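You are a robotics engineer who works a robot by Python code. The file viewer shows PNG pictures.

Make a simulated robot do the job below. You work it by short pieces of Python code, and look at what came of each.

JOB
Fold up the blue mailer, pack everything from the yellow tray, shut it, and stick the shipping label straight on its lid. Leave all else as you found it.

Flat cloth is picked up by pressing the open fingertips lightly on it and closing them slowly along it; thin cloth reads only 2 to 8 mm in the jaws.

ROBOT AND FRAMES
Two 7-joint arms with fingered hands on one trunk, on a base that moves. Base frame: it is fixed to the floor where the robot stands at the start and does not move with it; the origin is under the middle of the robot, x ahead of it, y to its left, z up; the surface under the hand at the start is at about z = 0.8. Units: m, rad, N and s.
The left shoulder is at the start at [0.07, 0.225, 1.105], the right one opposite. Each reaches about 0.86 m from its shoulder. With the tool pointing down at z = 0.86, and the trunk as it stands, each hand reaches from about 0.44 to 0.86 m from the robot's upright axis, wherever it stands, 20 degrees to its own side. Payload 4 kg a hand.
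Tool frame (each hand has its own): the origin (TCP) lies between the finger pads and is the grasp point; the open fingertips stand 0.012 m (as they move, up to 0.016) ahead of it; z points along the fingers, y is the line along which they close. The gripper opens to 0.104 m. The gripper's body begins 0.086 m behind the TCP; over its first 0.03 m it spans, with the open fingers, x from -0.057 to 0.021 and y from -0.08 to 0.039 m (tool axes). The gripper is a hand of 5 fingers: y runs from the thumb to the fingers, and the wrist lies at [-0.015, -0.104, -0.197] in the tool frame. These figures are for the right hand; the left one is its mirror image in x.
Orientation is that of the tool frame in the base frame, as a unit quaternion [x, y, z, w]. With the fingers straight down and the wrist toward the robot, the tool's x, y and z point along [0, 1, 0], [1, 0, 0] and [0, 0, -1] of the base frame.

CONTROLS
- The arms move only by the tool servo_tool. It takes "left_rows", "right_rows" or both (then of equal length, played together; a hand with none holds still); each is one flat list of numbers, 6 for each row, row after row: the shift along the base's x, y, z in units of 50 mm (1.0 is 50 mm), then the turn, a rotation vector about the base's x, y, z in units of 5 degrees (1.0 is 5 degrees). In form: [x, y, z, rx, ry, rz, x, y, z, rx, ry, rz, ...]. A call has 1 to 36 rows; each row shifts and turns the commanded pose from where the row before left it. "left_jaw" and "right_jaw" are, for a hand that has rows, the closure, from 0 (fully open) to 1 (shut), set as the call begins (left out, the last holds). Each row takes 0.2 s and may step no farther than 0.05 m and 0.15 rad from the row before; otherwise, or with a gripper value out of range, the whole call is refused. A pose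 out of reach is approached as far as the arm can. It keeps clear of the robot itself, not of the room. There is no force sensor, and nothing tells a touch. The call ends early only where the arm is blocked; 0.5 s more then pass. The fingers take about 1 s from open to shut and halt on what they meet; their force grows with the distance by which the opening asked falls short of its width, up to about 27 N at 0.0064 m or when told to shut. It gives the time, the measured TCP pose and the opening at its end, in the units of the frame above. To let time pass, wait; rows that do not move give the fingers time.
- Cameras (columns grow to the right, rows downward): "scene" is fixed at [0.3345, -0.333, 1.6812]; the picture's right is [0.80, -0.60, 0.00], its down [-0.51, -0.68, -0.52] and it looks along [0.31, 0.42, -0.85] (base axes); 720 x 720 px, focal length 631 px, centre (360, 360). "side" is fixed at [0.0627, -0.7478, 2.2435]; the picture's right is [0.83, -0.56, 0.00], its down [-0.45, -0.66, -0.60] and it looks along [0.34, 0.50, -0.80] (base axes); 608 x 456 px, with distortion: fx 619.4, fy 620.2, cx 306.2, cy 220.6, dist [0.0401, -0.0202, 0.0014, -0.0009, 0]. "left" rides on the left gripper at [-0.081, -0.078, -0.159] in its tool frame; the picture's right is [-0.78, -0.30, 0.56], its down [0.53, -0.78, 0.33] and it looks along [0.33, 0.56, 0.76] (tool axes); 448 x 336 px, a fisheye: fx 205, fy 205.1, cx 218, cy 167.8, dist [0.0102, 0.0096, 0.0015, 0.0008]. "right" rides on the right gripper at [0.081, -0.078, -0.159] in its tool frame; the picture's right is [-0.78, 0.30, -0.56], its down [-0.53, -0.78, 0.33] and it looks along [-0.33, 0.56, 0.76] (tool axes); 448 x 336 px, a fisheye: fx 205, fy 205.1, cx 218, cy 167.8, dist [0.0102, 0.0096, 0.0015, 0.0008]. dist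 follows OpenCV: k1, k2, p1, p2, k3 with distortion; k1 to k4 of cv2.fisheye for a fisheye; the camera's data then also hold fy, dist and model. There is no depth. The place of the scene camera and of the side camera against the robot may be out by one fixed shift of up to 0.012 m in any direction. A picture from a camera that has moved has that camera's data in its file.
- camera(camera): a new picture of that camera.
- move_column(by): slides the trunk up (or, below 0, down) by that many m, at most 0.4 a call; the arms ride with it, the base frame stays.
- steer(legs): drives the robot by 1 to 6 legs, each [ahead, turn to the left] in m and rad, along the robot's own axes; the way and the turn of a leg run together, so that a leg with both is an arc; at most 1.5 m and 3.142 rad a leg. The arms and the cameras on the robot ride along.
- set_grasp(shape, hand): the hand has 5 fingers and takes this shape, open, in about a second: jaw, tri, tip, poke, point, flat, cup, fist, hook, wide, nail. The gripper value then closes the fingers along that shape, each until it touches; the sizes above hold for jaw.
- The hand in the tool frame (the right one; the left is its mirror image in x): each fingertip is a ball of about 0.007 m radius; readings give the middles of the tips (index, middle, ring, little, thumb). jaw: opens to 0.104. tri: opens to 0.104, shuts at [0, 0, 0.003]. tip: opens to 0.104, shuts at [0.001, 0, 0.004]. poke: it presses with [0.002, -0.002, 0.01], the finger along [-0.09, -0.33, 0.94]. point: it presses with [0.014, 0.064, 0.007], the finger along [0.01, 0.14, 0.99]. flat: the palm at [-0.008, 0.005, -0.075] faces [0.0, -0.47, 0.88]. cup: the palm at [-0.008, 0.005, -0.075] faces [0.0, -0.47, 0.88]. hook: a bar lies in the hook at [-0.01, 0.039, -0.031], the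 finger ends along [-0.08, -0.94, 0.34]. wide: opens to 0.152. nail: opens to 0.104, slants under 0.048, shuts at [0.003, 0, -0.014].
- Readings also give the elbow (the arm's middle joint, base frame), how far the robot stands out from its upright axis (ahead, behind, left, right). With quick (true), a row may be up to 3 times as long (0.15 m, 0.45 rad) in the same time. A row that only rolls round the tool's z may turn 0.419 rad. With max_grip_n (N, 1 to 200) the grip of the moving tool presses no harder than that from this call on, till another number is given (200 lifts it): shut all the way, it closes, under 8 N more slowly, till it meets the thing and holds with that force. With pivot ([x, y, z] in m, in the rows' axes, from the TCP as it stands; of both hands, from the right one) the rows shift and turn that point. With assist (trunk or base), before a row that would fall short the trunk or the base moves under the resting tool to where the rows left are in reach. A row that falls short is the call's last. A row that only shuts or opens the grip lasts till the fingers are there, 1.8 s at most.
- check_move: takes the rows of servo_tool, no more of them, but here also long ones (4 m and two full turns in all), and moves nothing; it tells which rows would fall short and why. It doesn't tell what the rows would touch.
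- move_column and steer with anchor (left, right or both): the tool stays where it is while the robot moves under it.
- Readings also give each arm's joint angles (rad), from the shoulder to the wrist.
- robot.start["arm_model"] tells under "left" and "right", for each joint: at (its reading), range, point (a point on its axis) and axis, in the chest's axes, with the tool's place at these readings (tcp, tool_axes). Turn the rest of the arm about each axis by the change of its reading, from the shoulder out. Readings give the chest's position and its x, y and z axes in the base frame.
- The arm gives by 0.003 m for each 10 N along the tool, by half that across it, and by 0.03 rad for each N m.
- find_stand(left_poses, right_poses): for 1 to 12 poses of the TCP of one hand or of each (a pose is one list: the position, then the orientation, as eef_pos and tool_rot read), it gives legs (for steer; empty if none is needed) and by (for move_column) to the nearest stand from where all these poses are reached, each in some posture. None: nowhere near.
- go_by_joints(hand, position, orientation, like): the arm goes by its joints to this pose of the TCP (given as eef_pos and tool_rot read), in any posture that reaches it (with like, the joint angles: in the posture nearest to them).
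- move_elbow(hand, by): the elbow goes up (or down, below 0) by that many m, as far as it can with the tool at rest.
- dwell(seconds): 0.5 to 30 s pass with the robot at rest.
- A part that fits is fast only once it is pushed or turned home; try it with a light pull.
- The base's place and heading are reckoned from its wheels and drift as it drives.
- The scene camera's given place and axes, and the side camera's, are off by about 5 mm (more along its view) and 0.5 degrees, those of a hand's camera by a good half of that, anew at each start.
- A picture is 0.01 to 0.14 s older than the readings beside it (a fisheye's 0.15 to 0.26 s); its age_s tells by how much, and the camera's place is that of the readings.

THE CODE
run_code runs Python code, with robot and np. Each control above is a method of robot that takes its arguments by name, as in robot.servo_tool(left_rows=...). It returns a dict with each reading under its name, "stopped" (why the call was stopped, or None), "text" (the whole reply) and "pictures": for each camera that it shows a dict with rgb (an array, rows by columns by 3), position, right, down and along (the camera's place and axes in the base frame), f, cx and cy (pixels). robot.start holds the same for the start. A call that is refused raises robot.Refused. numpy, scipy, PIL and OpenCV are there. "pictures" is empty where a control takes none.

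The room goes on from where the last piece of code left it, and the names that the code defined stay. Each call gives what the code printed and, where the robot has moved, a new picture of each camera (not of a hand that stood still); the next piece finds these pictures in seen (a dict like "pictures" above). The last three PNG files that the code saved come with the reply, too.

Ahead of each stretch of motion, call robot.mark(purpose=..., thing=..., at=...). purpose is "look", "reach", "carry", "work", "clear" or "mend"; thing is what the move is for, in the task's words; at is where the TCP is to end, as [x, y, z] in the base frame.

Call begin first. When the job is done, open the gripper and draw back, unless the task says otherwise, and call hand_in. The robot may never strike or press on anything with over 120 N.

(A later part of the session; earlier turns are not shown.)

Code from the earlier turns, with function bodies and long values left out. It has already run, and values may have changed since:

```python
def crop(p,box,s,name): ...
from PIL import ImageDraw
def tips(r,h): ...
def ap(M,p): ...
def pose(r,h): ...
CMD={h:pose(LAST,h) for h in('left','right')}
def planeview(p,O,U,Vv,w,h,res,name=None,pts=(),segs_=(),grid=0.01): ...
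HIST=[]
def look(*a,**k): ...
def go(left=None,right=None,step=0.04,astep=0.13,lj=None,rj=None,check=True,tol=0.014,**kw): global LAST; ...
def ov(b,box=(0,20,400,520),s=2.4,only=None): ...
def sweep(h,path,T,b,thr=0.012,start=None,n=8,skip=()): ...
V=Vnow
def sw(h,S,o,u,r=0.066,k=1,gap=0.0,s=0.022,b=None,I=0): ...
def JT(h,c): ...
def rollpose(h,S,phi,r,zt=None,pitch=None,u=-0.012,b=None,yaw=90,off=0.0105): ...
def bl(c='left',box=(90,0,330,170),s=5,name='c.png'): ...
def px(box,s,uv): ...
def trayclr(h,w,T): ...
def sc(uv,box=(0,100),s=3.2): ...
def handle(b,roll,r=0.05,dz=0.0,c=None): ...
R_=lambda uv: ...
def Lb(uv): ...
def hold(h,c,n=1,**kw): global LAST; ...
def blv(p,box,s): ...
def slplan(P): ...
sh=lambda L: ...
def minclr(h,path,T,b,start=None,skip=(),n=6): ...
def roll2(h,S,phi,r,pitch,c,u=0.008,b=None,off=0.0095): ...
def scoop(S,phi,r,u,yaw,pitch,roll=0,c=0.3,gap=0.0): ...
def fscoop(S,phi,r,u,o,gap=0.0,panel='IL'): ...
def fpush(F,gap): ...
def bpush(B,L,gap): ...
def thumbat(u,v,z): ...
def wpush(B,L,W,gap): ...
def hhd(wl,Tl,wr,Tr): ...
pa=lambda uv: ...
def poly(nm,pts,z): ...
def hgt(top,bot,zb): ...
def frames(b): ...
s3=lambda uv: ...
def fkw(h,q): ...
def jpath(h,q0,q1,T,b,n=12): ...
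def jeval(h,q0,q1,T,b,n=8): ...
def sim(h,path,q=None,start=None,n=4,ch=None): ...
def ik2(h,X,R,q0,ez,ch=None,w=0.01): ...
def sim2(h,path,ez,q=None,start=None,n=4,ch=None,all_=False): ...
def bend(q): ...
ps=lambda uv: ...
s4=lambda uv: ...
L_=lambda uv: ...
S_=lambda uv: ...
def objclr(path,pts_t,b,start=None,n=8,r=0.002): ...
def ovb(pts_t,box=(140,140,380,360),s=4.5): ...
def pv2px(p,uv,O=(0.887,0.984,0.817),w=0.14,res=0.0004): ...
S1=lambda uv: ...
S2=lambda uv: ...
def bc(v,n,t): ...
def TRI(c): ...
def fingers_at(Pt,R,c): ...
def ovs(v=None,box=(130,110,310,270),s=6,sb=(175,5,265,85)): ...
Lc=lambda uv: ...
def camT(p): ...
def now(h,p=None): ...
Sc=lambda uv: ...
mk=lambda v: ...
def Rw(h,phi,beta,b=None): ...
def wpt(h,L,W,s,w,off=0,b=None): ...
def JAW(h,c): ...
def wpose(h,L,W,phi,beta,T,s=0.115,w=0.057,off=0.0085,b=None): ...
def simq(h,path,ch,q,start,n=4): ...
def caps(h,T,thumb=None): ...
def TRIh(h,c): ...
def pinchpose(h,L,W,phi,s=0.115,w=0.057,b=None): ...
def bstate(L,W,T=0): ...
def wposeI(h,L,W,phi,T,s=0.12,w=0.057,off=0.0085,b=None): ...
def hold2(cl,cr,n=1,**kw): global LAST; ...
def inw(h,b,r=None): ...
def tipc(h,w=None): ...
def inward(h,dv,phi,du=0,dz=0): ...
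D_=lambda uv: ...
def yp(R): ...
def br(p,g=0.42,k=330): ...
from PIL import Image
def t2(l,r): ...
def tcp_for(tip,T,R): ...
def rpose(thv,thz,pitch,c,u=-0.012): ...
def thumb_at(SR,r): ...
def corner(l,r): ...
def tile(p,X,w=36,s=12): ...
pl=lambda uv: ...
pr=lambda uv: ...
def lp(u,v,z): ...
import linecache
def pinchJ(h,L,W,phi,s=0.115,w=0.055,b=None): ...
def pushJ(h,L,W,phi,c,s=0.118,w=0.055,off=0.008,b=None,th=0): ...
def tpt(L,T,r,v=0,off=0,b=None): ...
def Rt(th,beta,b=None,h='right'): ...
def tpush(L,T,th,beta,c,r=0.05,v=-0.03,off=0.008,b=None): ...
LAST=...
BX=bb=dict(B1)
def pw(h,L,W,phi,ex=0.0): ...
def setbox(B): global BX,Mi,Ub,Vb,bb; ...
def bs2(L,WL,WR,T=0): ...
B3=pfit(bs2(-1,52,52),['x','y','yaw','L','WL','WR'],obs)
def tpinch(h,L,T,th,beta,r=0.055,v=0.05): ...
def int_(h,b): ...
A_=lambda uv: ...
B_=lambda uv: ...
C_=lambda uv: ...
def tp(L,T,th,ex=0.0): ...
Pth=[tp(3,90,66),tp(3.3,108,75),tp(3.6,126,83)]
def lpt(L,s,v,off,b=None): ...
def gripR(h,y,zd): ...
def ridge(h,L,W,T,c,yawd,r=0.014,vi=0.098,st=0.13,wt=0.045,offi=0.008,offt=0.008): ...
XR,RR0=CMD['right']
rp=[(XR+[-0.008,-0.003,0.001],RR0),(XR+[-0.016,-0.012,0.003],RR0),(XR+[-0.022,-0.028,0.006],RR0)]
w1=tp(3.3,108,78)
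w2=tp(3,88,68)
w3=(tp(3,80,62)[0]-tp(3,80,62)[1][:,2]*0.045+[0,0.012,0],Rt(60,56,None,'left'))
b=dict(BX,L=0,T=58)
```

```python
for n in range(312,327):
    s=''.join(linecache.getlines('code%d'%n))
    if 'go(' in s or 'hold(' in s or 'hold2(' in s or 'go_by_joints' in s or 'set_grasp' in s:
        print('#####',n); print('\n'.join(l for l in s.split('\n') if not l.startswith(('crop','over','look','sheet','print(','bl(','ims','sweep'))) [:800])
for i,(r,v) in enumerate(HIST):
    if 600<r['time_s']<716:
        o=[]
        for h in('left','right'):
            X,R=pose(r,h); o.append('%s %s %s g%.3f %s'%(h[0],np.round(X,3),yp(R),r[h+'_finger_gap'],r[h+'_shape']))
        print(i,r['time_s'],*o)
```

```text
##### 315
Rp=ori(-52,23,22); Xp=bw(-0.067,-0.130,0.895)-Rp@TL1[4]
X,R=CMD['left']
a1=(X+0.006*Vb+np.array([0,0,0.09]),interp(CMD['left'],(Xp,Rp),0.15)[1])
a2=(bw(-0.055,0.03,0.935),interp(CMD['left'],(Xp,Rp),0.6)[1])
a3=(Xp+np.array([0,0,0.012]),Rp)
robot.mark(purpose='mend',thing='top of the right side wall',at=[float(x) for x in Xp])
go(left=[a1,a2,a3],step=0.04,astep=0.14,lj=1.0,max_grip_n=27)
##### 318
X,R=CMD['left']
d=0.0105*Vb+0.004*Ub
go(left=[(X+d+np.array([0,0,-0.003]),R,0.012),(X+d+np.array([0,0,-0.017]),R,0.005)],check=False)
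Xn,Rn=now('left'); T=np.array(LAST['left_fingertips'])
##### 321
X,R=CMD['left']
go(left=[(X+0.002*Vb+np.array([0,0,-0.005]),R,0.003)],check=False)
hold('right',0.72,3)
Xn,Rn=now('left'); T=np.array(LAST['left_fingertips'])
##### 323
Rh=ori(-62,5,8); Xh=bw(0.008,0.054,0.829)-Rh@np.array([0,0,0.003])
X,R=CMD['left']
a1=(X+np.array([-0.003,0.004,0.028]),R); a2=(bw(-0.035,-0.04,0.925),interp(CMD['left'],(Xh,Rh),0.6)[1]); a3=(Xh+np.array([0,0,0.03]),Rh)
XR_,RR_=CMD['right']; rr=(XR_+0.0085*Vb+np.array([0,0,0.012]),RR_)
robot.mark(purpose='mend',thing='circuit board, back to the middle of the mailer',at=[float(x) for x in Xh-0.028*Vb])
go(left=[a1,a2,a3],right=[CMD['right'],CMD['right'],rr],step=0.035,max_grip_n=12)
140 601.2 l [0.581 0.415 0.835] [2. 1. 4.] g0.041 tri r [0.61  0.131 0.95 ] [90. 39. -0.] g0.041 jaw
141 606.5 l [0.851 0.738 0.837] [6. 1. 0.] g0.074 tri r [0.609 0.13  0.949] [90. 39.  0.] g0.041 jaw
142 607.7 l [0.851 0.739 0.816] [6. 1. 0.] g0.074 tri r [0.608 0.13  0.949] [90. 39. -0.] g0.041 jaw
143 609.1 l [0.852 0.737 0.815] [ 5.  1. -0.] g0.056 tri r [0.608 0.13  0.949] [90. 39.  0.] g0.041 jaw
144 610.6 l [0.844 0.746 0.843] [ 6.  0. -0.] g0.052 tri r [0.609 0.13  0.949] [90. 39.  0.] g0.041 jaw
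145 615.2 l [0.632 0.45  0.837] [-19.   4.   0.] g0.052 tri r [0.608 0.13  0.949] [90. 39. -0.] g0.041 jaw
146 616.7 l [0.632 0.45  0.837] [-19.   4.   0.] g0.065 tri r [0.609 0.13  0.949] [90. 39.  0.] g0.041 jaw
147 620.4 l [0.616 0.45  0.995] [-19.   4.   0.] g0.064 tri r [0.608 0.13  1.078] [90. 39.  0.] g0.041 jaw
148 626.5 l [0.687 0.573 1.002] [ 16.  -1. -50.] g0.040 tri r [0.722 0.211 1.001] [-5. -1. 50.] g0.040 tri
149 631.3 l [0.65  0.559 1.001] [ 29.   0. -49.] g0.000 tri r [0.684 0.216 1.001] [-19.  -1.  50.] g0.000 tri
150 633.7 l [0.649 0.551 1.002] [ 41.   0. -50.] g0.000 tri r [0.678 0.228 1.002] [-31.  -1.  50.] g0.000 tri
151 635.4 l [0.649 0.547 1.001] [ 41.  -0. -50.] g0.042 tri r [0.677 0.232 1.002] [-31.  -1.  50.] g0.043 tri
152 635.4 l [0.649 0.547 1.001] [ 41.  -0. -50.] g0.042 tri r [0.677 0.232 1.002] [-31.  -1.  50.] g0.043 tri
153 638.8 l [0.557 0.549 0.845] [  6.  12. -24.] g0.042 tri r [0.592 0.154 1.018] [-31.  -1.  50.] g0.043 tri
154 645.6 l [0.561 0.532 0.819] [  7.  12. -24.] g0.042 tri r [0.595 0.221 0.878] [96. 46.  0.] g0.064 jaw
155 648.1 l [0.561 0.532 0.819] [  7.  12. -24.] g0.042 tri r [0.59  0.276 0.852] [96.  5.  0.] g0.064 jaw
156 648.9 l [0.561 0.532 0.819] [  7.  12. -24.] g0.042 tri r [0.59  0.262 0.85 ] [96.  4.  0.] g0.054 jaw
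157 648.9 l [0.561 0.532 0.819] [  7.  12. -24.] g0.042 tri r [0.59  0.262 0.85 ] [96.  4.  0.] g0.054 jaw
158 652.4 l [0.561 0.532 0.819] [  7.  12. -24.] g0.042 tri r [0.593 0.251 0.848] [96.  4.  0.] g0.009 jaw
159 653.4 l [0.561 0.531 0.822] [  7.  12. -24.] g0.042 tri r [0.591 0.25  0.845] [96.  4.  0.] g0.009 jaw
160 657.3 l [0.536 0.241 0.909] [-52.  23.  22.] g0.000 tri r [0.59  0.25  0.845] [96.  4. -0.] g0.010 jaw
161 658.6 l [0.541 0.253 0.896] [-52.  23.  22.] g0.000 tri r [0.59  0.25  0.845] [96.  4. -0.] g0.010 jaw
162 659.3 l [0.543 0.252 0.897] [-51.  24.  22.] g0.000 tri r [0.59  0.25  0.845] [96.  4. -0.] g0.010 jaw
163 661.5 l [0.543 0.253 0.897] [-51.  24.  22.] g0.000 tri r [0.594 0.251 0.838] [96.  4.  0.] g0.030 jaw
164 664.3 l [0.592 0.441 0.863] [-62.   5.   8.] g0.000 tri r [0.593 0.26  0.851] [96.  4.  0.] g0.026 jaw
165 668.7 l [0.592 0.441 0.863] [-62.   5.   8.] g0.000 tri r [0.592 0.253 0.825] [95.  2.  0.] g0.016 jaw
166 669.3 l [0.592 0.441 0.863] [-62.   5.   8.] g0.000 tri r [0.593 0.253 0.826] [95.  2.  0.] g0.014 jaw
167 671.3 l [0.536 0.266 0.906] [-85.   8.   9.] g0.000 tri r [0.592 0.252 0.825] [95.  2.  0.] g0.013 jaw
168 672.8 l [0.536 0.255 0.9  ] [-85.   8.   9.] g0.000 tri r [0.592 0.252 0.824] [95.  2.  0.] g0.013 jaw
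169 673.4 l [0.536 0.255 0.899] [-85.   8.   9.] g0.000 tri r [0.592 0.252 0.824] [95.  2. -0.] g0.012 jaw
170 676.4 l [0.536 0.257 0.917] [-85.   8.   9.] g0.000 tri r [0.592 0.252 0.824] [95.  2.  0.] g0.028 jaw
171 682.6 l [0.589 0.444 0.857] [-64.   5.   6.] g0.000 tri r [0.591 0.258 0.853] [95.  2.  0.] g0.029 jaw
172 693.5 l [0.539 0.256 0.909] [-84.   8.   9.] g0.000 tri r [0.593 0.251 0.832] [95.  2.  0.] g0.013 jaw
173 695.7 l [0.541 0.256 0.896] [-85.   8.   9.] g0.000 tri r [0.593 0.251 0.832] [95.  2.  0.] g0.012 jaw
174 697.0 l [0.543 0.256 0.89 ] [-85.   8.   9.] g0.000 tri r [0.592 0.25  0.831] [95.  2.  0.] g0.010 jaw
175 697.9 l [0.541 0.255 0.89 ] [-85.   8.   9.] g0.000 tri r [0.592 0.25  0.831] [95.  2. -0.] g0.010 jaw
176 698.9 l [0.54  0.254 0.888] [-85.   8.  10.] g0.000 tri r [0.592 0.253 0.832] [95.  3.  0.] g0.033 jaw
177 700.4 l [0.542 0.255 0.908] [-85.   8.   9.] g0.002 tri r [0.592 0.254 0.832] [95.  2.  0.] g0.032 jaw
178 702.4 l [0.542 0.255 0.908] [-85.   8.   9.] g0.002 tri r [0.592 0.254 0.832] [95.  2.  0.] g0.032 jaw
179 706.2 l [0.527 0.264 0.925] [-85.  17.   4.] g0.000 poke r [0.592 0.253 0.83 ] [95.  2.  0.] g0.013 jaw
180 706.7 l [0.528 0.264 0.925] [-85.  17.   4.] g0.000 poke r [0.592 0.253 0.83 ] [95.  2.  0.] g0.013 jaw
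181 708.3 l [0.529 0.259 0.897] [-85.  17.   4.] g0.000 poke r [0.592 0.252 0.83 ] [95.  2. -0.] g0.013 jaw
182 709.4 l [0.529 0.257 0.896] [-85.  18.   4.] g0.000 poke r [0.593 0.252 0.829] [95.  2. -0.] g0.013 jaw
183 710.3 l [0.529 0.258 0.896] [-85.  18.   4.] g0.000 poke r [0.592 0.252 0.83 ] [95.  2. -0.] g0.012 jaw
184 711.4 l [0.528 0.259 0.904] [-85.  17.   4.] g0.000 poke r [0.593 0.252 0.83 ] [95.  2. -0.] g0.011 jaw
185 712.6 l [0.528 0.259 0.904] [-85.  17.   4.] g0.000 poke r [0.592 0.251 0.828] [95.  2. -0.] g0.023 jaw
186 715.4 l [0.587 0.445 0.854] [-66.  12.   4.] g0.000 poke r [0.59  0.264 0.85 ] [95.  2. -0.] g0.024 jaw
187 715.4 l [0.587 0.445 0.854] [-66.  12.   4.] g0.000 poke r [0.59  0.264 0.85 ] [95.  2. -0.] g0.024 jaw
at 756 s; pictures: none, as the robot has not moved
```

```python
import re
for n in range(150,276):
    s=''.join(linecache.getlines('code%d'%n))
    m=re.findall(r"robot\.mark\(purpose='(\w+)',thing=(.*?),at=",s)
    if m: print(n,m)
for i,(r,v) in enumerate(HIST):
    if 76<i<116:
        o=[]
        for h in('left','right'):
            X,R=pose(r,h); o.append('%s %s %s g%.3f %s'%(h[0],np.round(X,3),yp(R),r[h+'_finger_gap'],r[h+'_shape']))
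        print(i,r['time_s'],*o)
```

```text
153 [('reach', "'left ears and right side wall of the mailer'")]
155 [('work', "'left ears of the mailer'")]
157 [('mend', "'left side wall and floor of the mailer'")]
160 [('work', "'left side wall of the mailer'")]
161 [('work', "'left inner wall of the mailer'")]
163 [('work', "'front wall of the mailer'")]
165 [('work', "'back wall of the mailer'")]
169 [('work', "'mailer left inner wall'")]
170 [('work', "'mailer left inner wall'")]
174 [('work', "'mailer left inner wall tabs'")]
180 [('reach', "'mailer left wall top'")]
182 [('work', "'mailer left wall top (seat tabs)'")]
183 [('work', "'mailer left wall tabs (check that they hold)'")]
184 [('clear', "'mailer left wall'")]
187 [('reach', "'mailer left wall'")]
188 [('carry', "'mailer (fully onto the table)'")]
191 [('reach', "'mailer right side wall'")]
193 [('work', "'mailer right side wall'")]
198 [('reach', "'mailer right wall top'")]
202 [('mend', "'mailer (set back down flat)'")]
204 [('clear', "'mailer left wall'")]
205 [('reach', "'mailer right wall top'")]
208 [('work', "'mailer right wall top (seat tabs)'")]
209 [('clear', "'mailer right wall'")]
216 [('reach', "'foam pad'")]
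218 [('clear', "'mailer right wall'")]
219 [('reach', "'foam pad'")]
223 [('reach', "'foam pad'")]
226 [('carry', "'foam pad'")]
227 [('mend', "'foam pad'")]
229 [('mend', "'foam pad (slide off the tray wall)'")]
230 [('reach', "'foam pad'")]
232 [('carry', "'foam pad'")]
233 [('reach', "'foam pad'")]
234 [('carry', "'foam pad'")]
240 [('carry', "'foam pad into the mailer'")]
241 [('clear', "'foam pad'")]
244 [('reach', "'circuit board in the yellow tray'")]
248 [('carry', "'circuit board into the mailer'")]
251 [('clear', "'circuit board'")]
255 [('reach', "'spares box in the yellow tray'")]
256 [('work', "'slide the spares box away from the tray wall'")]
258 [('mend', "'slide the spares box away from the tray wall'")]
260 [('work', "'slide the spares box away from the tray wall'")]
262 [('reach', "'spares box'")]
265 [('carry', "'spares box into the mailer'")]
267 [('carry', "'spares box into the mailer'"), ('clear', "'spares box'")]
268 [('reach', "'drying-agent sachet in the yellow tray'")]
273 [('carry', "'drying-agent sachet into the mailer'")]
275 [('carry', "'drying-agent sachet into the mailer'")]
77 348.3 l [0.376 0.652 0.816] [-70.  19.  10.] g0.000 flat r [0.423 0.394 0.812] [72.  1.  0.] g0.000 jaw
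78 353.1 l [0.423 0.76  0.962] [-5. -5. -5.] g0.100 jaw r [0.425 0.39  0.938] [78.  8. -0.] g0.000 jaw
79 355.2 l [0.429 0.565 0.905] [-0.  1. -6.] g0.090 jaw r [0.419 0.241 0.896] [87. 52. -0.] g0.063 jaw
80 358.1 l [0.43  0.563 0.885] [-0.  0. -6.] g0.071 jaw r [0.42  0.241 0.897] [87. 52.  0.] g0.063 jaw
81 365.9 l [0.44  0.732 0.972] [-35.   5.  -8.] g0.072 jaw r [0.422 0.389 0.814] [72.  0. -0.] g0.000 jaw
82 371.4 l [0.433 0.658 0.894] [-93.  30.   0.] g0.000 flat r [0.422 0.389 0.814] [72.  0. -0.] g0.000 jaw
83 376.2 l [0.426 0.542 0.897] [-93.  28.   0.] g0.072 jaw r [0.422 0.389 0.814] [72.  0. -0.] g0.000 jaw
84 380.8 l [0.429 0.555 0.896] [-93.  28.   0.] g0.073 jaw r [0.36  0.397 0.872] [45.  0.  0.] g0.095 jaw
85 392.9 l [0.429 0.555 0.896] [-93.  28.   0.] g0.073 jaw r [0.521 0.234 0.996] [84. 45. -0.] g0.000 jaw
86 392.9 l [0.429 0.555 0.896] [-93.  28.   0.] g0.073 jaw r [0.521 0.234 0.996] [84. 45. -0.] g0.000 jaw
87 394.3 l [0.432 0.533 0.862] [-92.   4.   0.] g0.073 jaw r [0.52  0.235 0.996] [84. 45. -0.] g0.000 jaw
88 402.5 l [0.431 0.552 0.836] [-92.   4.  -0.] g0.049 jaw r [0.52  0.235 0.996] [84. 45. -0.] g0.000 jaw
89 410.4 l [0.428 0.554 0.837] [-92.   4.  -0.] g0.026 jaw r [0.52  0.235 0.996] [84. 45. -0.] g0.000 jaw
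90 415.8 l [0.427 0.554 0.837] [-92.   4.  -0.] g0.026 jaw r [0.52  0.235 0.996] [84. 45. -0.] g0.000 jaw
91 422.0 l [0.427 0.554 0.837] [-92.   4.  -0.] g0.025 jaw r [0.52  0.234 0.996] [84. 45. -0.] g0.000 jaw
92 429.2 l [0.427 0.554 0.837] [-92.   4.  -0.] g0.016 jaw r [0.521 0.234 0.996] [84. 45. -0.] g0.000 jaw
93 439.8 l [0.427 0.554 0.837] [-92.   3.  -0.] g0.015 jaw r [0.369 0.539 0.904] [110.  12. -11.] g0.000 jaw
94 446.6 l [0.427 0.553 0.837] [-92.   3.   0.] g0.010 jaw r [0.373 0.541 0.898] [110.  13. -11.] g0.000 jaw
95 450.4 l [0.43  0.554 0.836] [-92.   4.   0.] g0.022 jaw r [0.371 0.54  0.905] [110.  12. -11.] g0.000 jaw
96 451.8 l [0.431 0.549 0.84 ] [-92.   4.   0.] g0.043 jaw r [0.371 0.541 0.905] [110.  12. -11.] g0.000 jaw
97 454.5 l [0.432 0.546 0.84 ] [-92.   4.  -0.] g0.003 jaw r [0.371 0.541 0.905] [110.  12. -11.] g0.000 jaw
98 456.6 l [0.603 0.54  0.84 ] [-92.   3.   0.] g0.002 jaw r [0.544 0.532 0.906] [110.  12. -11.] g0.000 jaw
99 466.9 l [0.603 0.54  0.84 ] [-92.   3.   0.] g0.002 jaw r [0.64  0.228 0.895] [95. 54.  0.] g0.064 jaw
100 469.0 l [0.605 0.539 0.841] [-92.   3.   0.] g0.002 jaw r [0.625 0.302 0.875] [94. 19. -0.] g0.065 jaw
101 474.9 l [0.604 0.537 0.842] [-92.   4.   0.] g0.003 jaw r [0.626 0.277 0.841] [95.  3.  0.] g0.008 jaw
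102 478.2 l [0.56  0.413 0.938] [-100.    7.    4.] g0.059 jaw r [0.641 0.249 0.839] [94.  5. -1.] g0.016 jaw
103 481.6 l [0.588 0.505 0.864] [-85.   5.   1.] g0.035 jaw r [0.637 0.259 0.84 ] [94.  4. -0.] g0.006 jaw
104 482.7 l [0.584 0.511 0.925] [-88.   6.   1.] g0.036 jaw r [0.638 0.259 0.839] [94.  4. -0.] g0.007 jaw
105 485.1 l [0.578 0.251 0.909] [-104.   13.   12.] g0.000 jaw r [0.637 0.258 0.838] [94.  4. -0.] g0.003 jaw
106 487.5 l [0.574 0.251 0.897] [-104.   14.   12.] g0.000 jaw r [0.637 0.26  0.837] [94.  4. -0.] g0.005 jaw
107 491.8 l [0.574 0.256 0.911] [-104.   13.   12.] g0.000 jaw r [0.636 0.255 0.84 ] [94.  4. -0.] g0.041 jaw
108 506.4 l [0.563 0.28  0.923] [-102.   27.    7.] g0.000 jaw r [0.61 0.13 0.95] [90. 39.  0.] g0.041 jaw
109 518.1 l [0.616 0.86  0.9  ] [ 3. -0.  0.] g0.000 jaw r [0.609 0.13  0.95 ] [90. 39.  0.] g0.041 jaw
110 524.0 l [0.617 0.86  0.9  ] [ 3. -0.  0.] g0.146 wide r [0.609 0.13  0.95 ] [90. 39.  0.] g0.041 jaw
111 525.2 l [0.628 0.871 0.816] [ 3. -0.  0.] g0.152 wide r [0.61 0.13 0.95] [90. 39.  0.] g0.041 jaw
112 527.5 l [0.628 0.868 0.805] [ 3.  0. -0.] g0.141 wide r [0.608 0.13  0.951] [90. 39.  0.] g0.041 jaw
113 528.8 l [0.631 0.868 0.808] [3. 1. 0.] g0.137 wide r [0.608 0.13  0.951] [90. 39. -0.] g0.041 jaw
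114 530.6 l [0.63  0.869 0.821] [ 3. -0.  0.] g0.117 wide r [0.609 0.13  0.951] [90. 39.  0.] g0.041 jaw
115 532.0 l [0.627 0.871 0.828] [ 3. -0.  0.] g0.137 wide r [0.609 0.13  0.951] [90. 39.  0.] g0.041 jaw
at 756 s; pictures: none, as the robot has not moved
```

```python
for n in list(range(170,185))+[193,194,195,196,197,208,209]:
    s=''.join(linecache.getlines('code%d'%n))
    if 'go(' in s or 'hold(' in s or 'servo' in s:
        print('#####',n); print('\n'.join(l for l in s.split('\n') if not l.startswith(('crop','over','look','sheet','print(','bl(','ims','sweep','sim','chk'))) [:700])
W=Image.new('RGB',(4*480,2*560)); D=ImageDraw.Draw(W)
for k,i in enumerate([180,181,182,184]):
    W.paste(Image.fromarray(br(HIST[i][1]['left'],0.45,330)['rgb']).crop((190,160,310,300)).resize((480,560),Image.BICUBIC),(480*k,0))
    W.paste(Image.fromarray(br(HIST[i][1]['right'],0.55,300)['rgb']).crop((125,85,215,190)).resize((480,560),Image.BICUBIC),(480*k,560)); D.text((480*k+4,4),str(i),fill=(255,0,0))
W.save('a.png')
W=Image.new('RGB',(4*480,2*560)); D=ImageDraw.Draw(W)
for k,i in enumerate([93,94,95,96]):
    W.paste(Image.fromarray(br(HIST[i][1]['right'],0.45,330)['rgb']).crop((130,150,280,325)).resize((480,560),Image.BICUBIC),(480*k,0))
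    W.paste(Image.fromarray(br(HIST[i][1]['left'],0.55,300)['rgb']).crop((210,70,330,210)).resize((480,560),Image.BICUBIC),(480*k,560)); D.text((480*k+4,4),str(i),fill=(255,0,0))
W.save('b.png')
```

```text
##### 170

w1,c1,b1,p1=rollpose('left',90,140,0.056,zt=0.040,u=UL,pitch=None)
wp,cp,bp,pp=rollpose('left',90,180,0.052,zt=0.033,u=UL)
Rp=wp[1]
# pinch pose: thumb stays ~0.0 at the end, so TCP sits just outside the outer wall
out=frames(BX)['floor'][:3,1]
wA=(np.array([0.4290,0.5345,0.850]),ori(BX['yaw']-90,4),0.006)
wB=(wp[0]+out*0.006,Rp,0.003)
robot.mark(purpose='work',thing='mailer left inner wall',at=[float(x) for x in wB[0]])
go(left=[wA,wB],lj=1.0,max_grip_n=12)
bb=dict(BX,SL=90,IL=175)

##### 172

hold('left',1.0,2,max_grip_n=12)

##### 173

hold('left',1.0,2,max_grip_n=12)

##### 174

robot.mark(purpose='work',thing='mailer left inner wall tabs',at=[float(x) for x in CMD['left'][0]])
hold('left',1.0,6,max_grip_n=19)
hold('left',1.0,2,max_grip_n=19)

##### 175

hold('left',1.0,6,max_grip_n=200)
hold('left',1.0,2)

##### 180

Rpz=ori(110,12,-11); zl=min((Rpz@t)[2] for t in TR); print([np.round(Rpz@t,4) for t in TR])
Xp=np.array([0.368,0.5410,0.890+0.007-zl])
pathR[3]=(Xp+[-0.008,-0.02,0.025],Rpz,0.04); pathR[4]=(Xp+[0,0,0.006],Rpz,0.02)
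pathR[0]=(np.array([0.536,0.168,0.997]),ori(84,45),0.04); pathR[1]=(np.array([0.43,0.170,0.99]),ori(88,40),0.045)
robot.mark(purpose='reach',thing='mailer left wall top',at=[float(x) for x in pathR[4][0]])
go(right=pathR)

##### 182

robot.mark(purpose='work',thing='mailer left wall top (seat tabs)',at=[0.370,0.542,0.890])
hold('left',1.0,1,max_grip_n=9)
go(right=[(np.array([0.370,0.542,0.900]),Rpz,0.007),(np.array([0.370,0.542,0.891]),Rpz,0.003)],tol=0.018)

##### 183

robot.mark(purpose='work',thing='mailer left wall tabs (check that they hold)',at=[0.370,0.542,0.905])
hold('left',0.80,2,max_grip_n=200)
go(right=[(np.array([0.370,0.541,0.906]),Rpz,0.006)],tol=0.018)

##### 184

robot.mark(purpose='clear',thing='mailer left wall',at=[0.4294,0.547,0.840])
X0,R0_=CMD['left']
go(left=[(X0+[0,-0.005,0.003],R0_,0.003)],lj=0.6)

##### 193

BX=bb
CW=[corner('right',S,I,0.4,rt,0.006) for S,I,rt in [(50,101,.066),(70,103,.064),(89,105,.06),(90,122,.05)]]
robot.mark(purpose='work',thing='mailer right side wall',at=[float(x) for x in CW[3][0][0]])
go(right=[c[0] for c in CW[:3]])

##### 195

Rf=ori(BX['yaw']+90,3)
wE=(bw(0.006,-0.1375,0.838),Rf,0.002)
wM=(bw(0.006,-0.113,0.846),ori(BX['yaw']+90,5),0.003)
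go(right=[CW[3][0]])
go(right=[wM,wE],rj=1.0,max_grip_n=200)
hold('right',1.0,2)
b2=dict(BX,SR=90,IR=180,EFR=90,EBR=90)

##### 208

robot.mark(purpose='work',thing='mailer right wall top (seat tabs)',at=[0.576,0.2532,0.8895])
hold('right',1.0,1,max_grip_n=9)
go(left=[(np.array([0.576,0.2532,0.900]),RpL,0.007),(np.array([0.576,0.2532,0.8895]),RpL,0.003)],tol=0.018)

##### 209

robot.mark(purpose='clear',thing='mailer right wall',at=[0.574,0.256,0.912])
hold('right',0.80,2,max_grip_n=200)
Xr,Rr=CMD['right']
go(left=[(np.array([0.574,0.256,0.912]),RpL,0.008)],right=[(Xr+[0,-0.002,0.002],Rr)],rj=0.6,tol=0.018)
at 756 s; pictures: a.png, b.png
```

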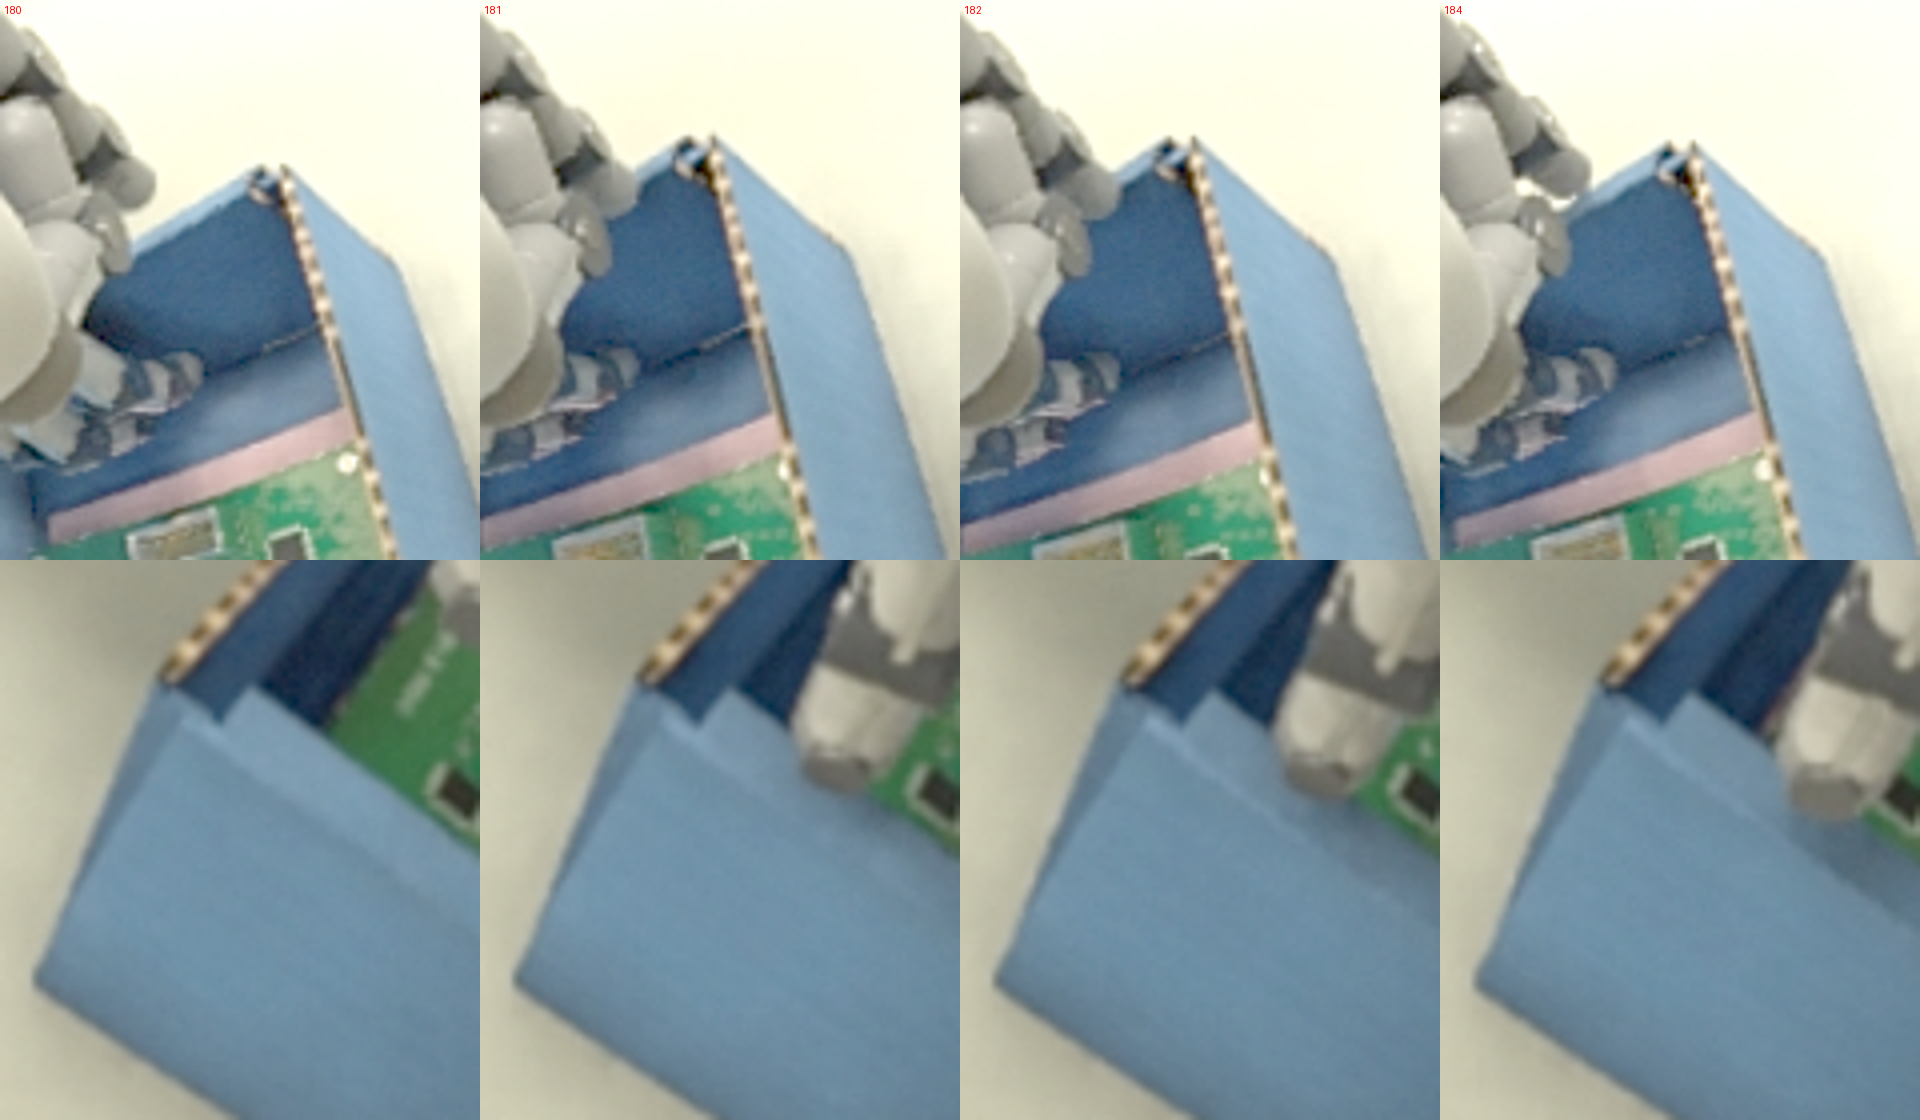

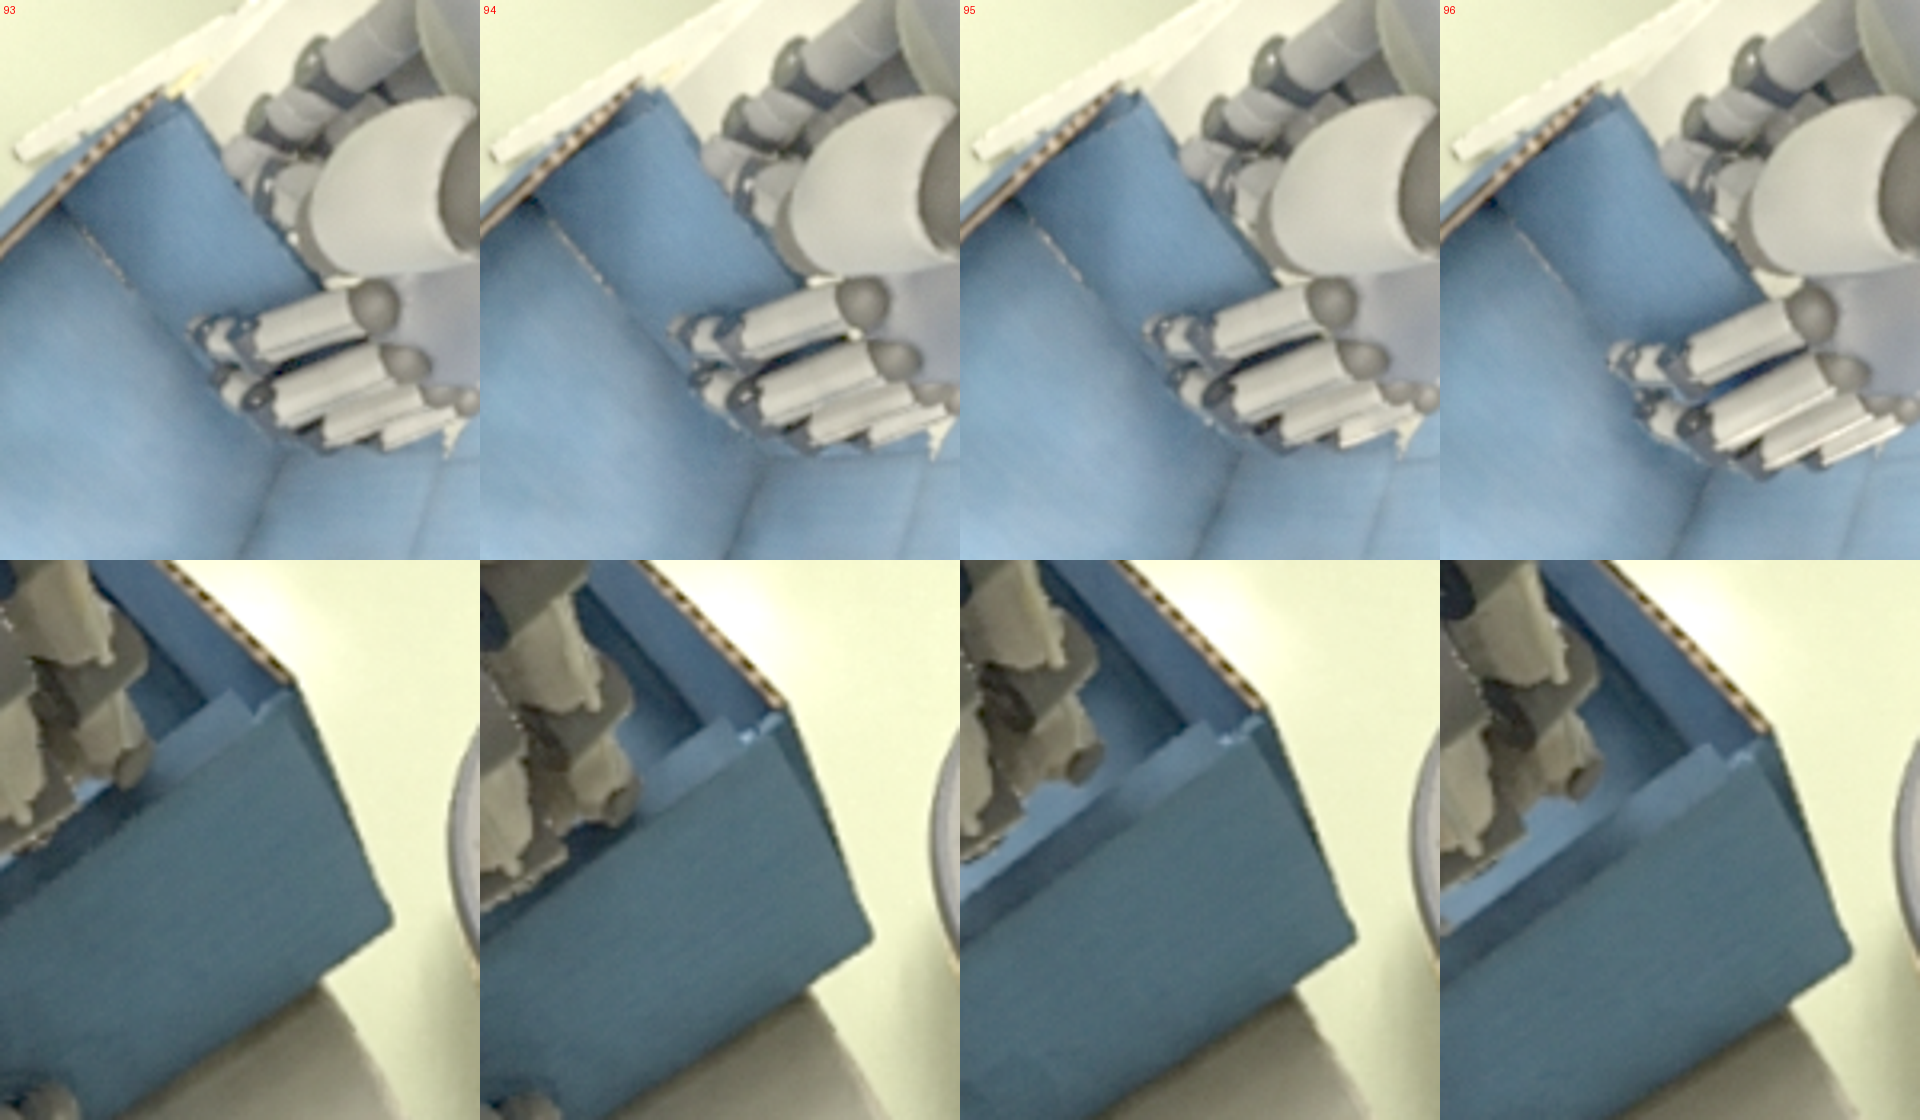

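```python
def zc(i,c,box,s,g=0.5): return Image.fromarray(br(HIST[i][1][c],g,320)['rgb']).crop(box).resize((int((box[2]-box[0])*s),int((box[3]-box[1])*s)),Image.BICUBIC)
W=Image.new('RGB',(4*480,2*480)); D=ImageDraw.Draw(W)
for k,i in enumerate([180,181,182,184]):
    W.paste(zc(i,'right',(145,98,175,128),16),(480*k,0)); D.text((480*k+4,4),str(i),fill=(255,0,0))
for k,(i,b) in enumerate([(93,(258,92,288,122)),(94,(260,99,290,129)),(95,(259,99,289,129)),(96,(265,105,295,135))]):
    W.paste(zc(i,'left',b,16),(480*k,480)); D.text((480*k+4,484),str(i),fill=(255,0,0))
W.save('a.png')
for i,c in[(180,'right'),(184,'right'),(93,'left'),(95,'left')]:
    p=HIST[i][1][c]; print(i,np.round(p['position'],4))
```

```text
180 [0.5221 0.1637 0.9894]
184 [0.521  0.1635 0.9886]
93 [0.3519 0.6426 0.9867]
95 [0.3536 0.6417 0.9858]
at 756 s; pictures: a.png
```

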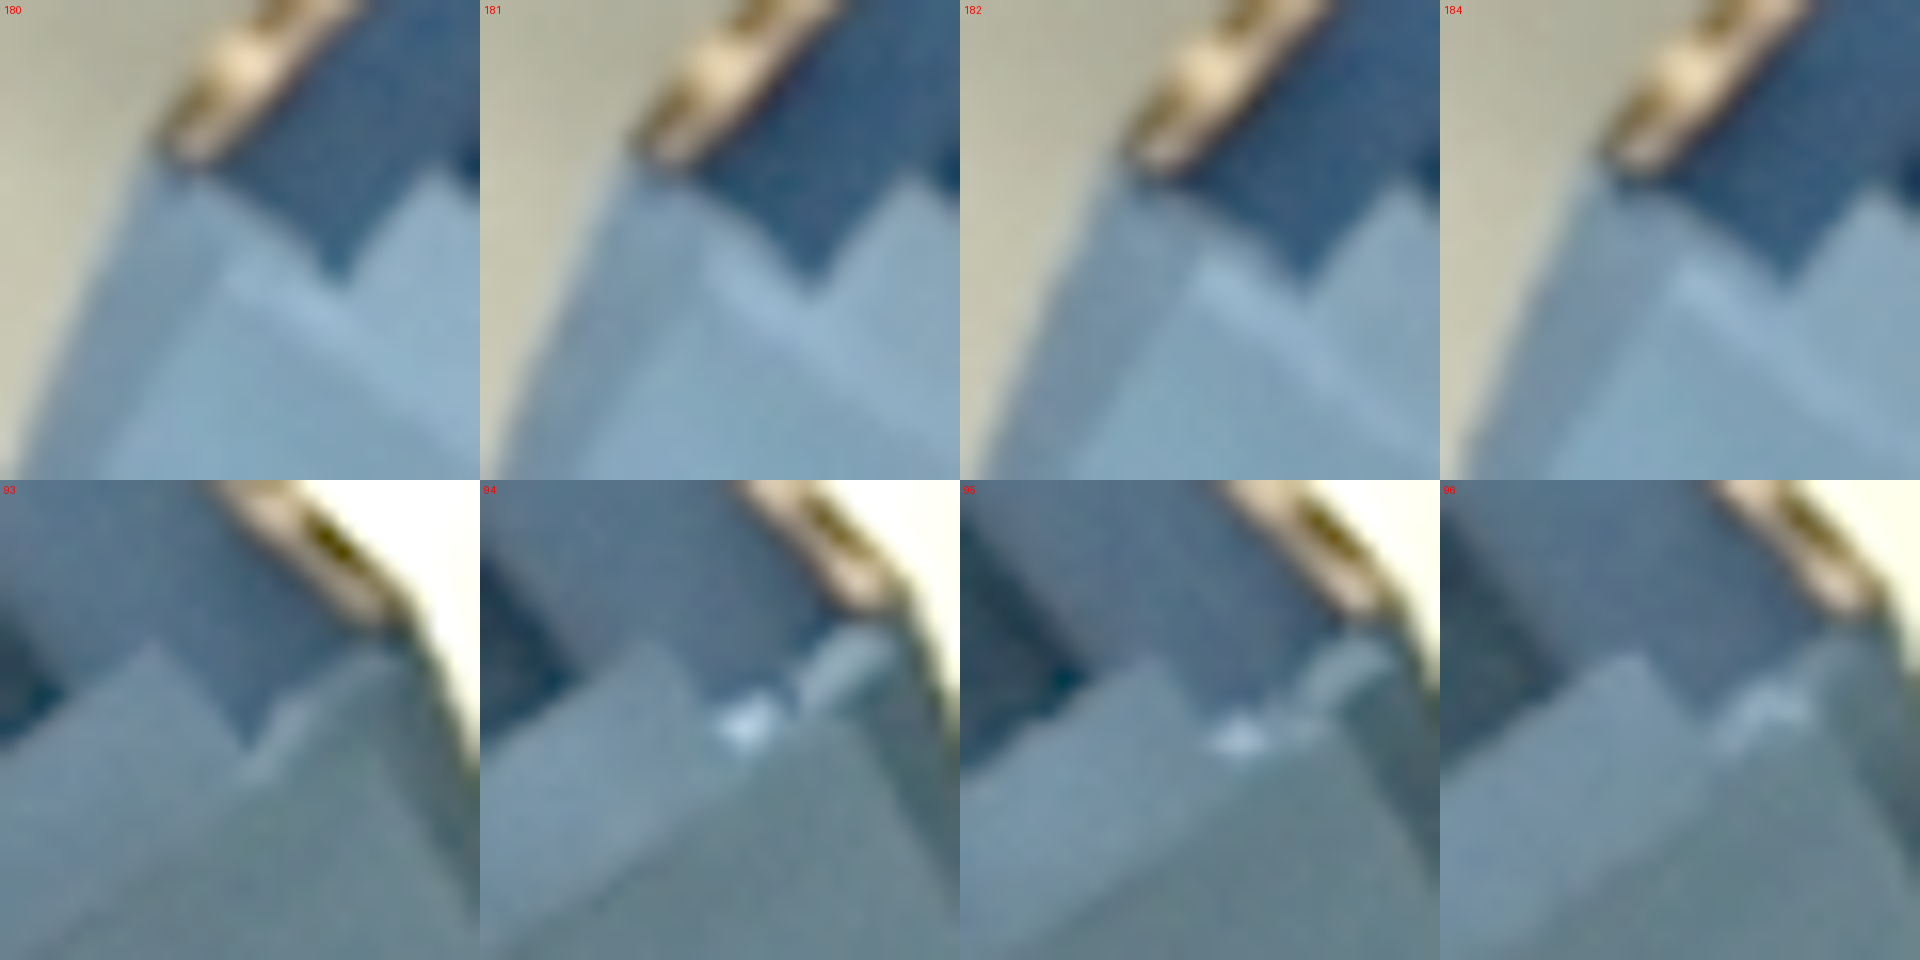

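```python
def rel(i,h):
    r=HIST[i][0]; T=np.array(r[h+'_fingertips']); W_=tips(r,h); X,R=pose(r,h); y=R[:,1].copy(); y[2]=0; y/=np.linalg.norm(y)
    return 'z %.3f  finger-thumb dist along y:'%W_[0,2],np.round((W_[:4]-W_[4])@y*1e3,1),'toolY',np.round(T[:,1]*1e3,1),'gap',r[h+'_finger_gap']
for i in range(88,102): print('L',i,*rel(i,'left'))
for i in list(range(101,108))+list(range(158,170))+list(range(172,186)): print('R',i,*rel(i,'right'))
Bo=dict(BX,x=0.5918,y=0.3897,yaw=2.8); Mo=np.linalg.inv(frames(Bo)['floor'])
for i in(180,182,184,185): print(i,np.round([ap(Mo,x) for x in tips(HIST[i][0],'right')],4).tolist())
```

```text
L 88 z 0.834  finger-thumb dist along y: [55.9 59.9 57.4 56.6] toolY [ 35.6  39.6  37.4  37.3 -20.3] gap 0.0492
L 89 z 0.834  finger-thumb dist along y: [35.2 35.5 34.6 34.2] toolY [ 24.9  25.3  24.5  24.9 -10.3] gap 0.0259
L 90 z 0.834  finger-thumb dist along y: [34.5 34.8 33.8 33.4] toolY [24.9 25.3 24.5 24.9 -9.5] gap 0.0262
L 91 z 0.834  finger-thumb dist along y: [32.  33.6 33.4 31.4] toolY [22.5 24.2 24.2 23.  -9.4] gap 0.0252
L 92 z 0.835  finger-thumb dist along y: [18.2 19.1 19.1 19.3] toolY [15.9 16.9 17.  17.9 -2.1] gap 0.0162
L 93 z 0.835  finger-thumb dist along y: [17.8 18.  17.8 17.9] toolY [15.6 15.9 15.8 16.7 -2.1] gap 0.0145
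L 94 z 0.834  finger-thumb dist along y: [20.  21.8 19.9 20.5] toolY [16.1 17.9 16.3 17.6 -3.8] gap 0.0101
L 95 z 0.833  finger-thumb dist along y: [34.9 34.9 35.6 36.7] toolY [ 17.2  17.2  18.1  20.  -17.7] gap 0.0218
L 96 z 0.837  finger-thumb dist along y: [57.8 57.8 57.3 58.8] toolY [ 28.1  28.2  27.9  30.2 -29.7] gap 0.0433
L 97 z 0.836  finger-thumb dist along y: [18.9 18.1 14.2 14.4] toolY [  7.9   7.2   3.5   4.5 -10.9] gap 0.0028
L 98 z 0.836  finger-thumb dist along y: [19.2 17.4 16.1 14.9] toolY [  7.9   6.1   5.    4.5 -11.2] gap 0.0024
L 99 z 0.837  finger-thumb dist along y: [18.8 18.1 16.7 16.6] toolY [  6.9   6.1   5.    5.6 -11.9] gap 0.0023
L 100 z 0.838  finger-thumb dist along y: [19.3 18.4 16.6 14.8] toolY [  7.4   6.6   5.    3.8 -11.9] gap 0.0024
L 101 z 0.839  finger-thumb dist along y: [18.2 16.7 16.9 14. ] toolY [  7.4   5.9   6.4   4.3 -10.7] gap 0.003
R 101 z 0.838  finger-thumb dist along y: [17.8 19.  19.4 17.8] toolY [ 9.7 10.9 11.5 10.6 -8. ] gap 0.0082
R 102 z 0.839  finger-thumb dist along y: [30.1 34.9 37.8 34.1] toolY [  2.    6.8   9.9   7.3 -28.4] gap 0.0162
R 103 z 0.836  finger-thumb dist along y: [20.4 22.6 25.4 21.9] toolY [  4.5   6.8   9.9   7.2 -15.9] gap 0.0059
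R 104 z 0.836  finger-thumb dist along y: [20.4 22.6 25.4 21.9] toolY [  4.5   6.8   9.9   7.2 -15.9] gap 0.0067
R 105 z 0.836  finger-thumb dist along y: [17.1 19.2 20.5 20.3] toolY [  2.8   5.    6.4   6.9 -14.4] gap 0.0031
R 106 z 0.835  finger-thumb dist along y: [18.3 20.9 21.7 19.5] toolY [  3.8   6.4   7.4   6.1 -14.6] gap 0.0054
R 107 z 0.838  finger-thumb dist along y: [57.2 57.1 56.3 58.1] toolY [ 28.2  28.1  27.6  30.3 -29.1] gap 0.0406
R 158 z 0.846  finger-thumb dist along y: [15.9 15.8 17.8 18.1] toolY [ 8.7  8.6 10.9 12.  -7.1] gap 0.0093
R 159 z 0.843  finger-thumb dist along y: [18.3 18.4 18.6 18.5] toolY [10.4 10.5 10.9 11.6 -7.9] gap 0.0095
R 160 z 0.843  finger-thumb dist along y: [17.6 18.6 18.6 18.5] toolY [ 9.6 10.7 10.9 11.6 -7.9] gap 0.0098
R 161 z 0.843  finger-thumb dist along y: [17.6 18.6 18.6 18.5] toolY [ 9.6 10.7 10.9 11.6 -7.9] gap 0.0098
R 162 z 0.843  finger-thumb dist along y: [17.6 18.6 18.6 18.5] toolY [ 9.6 10.7 10.9 11.6 -7.9] gap 0.0098
R 163 z 0.836  finger-thumb dist along y: [43.1 43.3 44.4 45.3] toolY [ 20.6  20.7  22.1  23.9 -22.6] gap 0.0299
R 164 z 0.849  finger-thumb dist along y: [36.2 36.2 33.3 33.2] toolY [ 19.4  19.3  16.8  17.5 -16.8] gap 0.0256
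R 165 z 0.823  finger-thumb dist along y: [19.3 22.1 20.9 20.1] toolY [14.4 17.2 16.1 15.8 -4.8] gap 0.0156
R 166 z 0.824  finger-thumb dist along y: [16.8 17.  18.5 17.8] toolY [14.4 14.6 16.3 16.  -2.3] gap 0.0137
R 167 z 0.823  finger-thumb dist along y: [18.6 19.3 19.2 20.2] toolY [13.9 14.6 14.7 16.  -4.6] gap 0.0127
R 168 z 0.822  finger-thumb dist along y: [18.4 19.9 19.2 19.7] toolY [13.7 15.2 14.7 15.5 -4.6] gap 0.0125
R 169 z 0.822  finger-thumb dist along y: [18.4 19.9 19.2 19.7] toolY [13.7 15.2 14.7 15.5 -4.6] gap 0.0124
R 172 z 0.829  finger-thumb dist along y: [18.3 18.3 19.1 19.5] toolY [11.7 11.7 12.7 13.4 -6.5] gap 0.0128
R 173 z 0.828  finger-thumb dist along y: [21.9 21.2 21.  20.9] toolY [12.4 11.7 11.6 11.9 -9.5] gap 0.0118
R 174 z 0.827  finger-thumb dist along y: [20.4 20.9 21.  20.2] toolY [10.9 11.4 11.6 11.2 -9.5] gap 0.01
R 175 z 0.828  finger-thumb dist along y: [20.4 20.9 22.2 20.2] toolY [10.9 11.4 12.8 11.2 -9.5] gap 0.0096
R 176 z 0.829  finger-thumb dist along y: [47.7 46.7 44.6 43.5] toolY [ 25.   24.1  22.1  21.5 -22.7] gap 0.0326
R 177 z 0.828  finger-thumb dist along y: [46.8 48.1 47.2 48.9] toolY [ 22.4  23.7  23.   25.1 -24.4] gap 0.0318
R 178 z 0.828  finger-thumb dist along y: [47.1 47.1 47.2 48.9] toolY [ 22.7  22.7  23.   25.1 -24.4] gap 0.0316
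R 179 z 0.827  finger-thumb dist along y: [19.2 20.3 20.3 19.7] toolY [15.  16.1 16.2 16.1 -4.1] gap 0.0131
R 180 z 0.827  finger-thumb dist along y: [19.2 20.3 19.3 19.7] toolY [15.  16.1 15.3 16.1 -4.1] gap 0.013
R 181 z 0.827  finger-thumb dist along y: [19.2 20.3 19.3 19.7] toolY [15.  16.1 15.3 16.1 -4.1] gap 0.0129
R 182 z 0.826  finger-thumb dist along y: [19.2 19.8 19.3 19.7] toolY [15.  15.7 15.3 16.1 -4.1] gap 0.013
R 183 z 0.826  finger-thumb dist along y: [21.5 20.7 20.8 21.6] toolY [15.4 14.7 14.9 16.1 -6. ] gap 0.0118
R 184 z 0.827  finger-thumb dist along y: [20.8 21.2 19.5 20.6] toolY [15.7 16.1 14.6 16.1 -5. ] gap 0.0115
R 185 z 0.825  finger-thumb dist along y: [39.3 39.1 39.  40. ] toolY [ 19.9  19.7  19.7  21.2 -19.4] gap 0.0233
180 [[-0.0131, -0.122, 0.0264], [0.0051, -0.1202, 0.0264], [0.0212, -0.1205, 0.0298], [0.0353, -0.1197, 0.0425], [-0.0059, -0.1409, 0.0278]]
182 [[-0.0126, -0.1225, 0.0254], [0.0044, -0.1212, 0.0264], [0.0216, -0.1211, 0.029], [0.0357, -0.1203, 0.0417], [-0.0056, -0.1414, 0.027]]
184 [[-0.0125, -0.1221, 0.0257], [0.004, -0.1211, 0.0256], [0.0218, -0.1221, 0.0297], [0.0356, -0.1206, 0.0422], [-0.0057, -0.1426, 0.0269]]
185 [[-0.0127, -0.1189, 0.0237], [0.0042, -0.1184, 0.0234], [0.0212, -0.1179, 0.0274], [0.0347, -0.1164, 0.0396], [-0.0052, -0.1579, 0.0234]]
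at 756 s; pictures: none, as the robot has not moved
```

```python
print([(i,r['time_s']) for i,(r,v) in enumerate(HIST)][186:])
def find(t): return max(i for i,(r,v) in enumerate(HIST) if abs(r['time_s']-t)<0.35)
def pv(p,O,U,Vv,w,h,res): return planeview(br(p,0.5,320),O,U,Vv,w,h,res,grid=None)
def wallviews(i,B):
    G=frames(B)['floor']; U,Vv,Z=G[:3,0],G[:3,1],G[:3,2]; out=[]
    for c,sg in(('right',1),('left',-1)):   # far wall's inner face seen by the opposite camera
        O=ap(G,(0,sg*0.127,0.05)); I=pv(HIST[i][1][c],O,U,Z,0.22,0.13,0.00025); D=ImageDraw.Draw(I)
        for z in(0.0015,0.086): y=(0.065-(z-0.05))/0.00025; D.line([(0,y),(60,y)],fill=(255,0,0)); D.line([(820,y),(880,y)],fill=(255,0,0))
        D.text((4,4),'%d %s wall'%(i,'left' if sg>0 else 'right'),fill=(255,0,0)); out.append(I)
    return out
ims=wallviews(find(740.4),B3)+wallviews(find(738.0),B3)
W=Image.new('RGB',(1760,1040))
for k,I in enumerate(ims): W.paste(I,(880*(k%2),520*(k//2)))
W.save('a.png')
def topviews(i,B):
    G=frames(B)['floor']; U,Vv,Z=G[:3,0],G[:3,1],G[:3,2]; out=[]
    for c,sg in(('left',1),('right',-1)):
        O=ap(G,(-0.075,sg*0.13,0.086)); I=pv(HIST[i][1][c],O,-sg*Vv*1,U,0.06,0.06,0.000125); ImageDraw.Draw(I).text((4,4),'%d %s'%(i,c),fill=(255,0,0)); out.append(I)
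    return out
ims=topviews(find(740.4),B3)+topviews(find(738.0),B3)
W=Image.new('RGB',(1920,480))
for k,I in enumerate(ims): W.paste(I,(480*k,0))
W.save('b.png')
```

```text
[(186, 715.4), (187, 715.4), (188, 717.3), (189, 720.1), (190, 726.0), (191, 726.0), (192, 730.3), (193, 732.6), (194, 732.6), (195, 734.4), (196, 734.4), (197, 738.0), (198, 740.4), (199, 740.4), (200, 740.4), (201, 743.6), (202, 748.8), (203, 748.8), (204, 748.8), (205, 751.3), (206, 751.3), (207, 753.6), (208, 753.6), (209, 756.4), (210, 756.4), (211, 756.4)]
at 756 s; pictures: a.png, b.png
```

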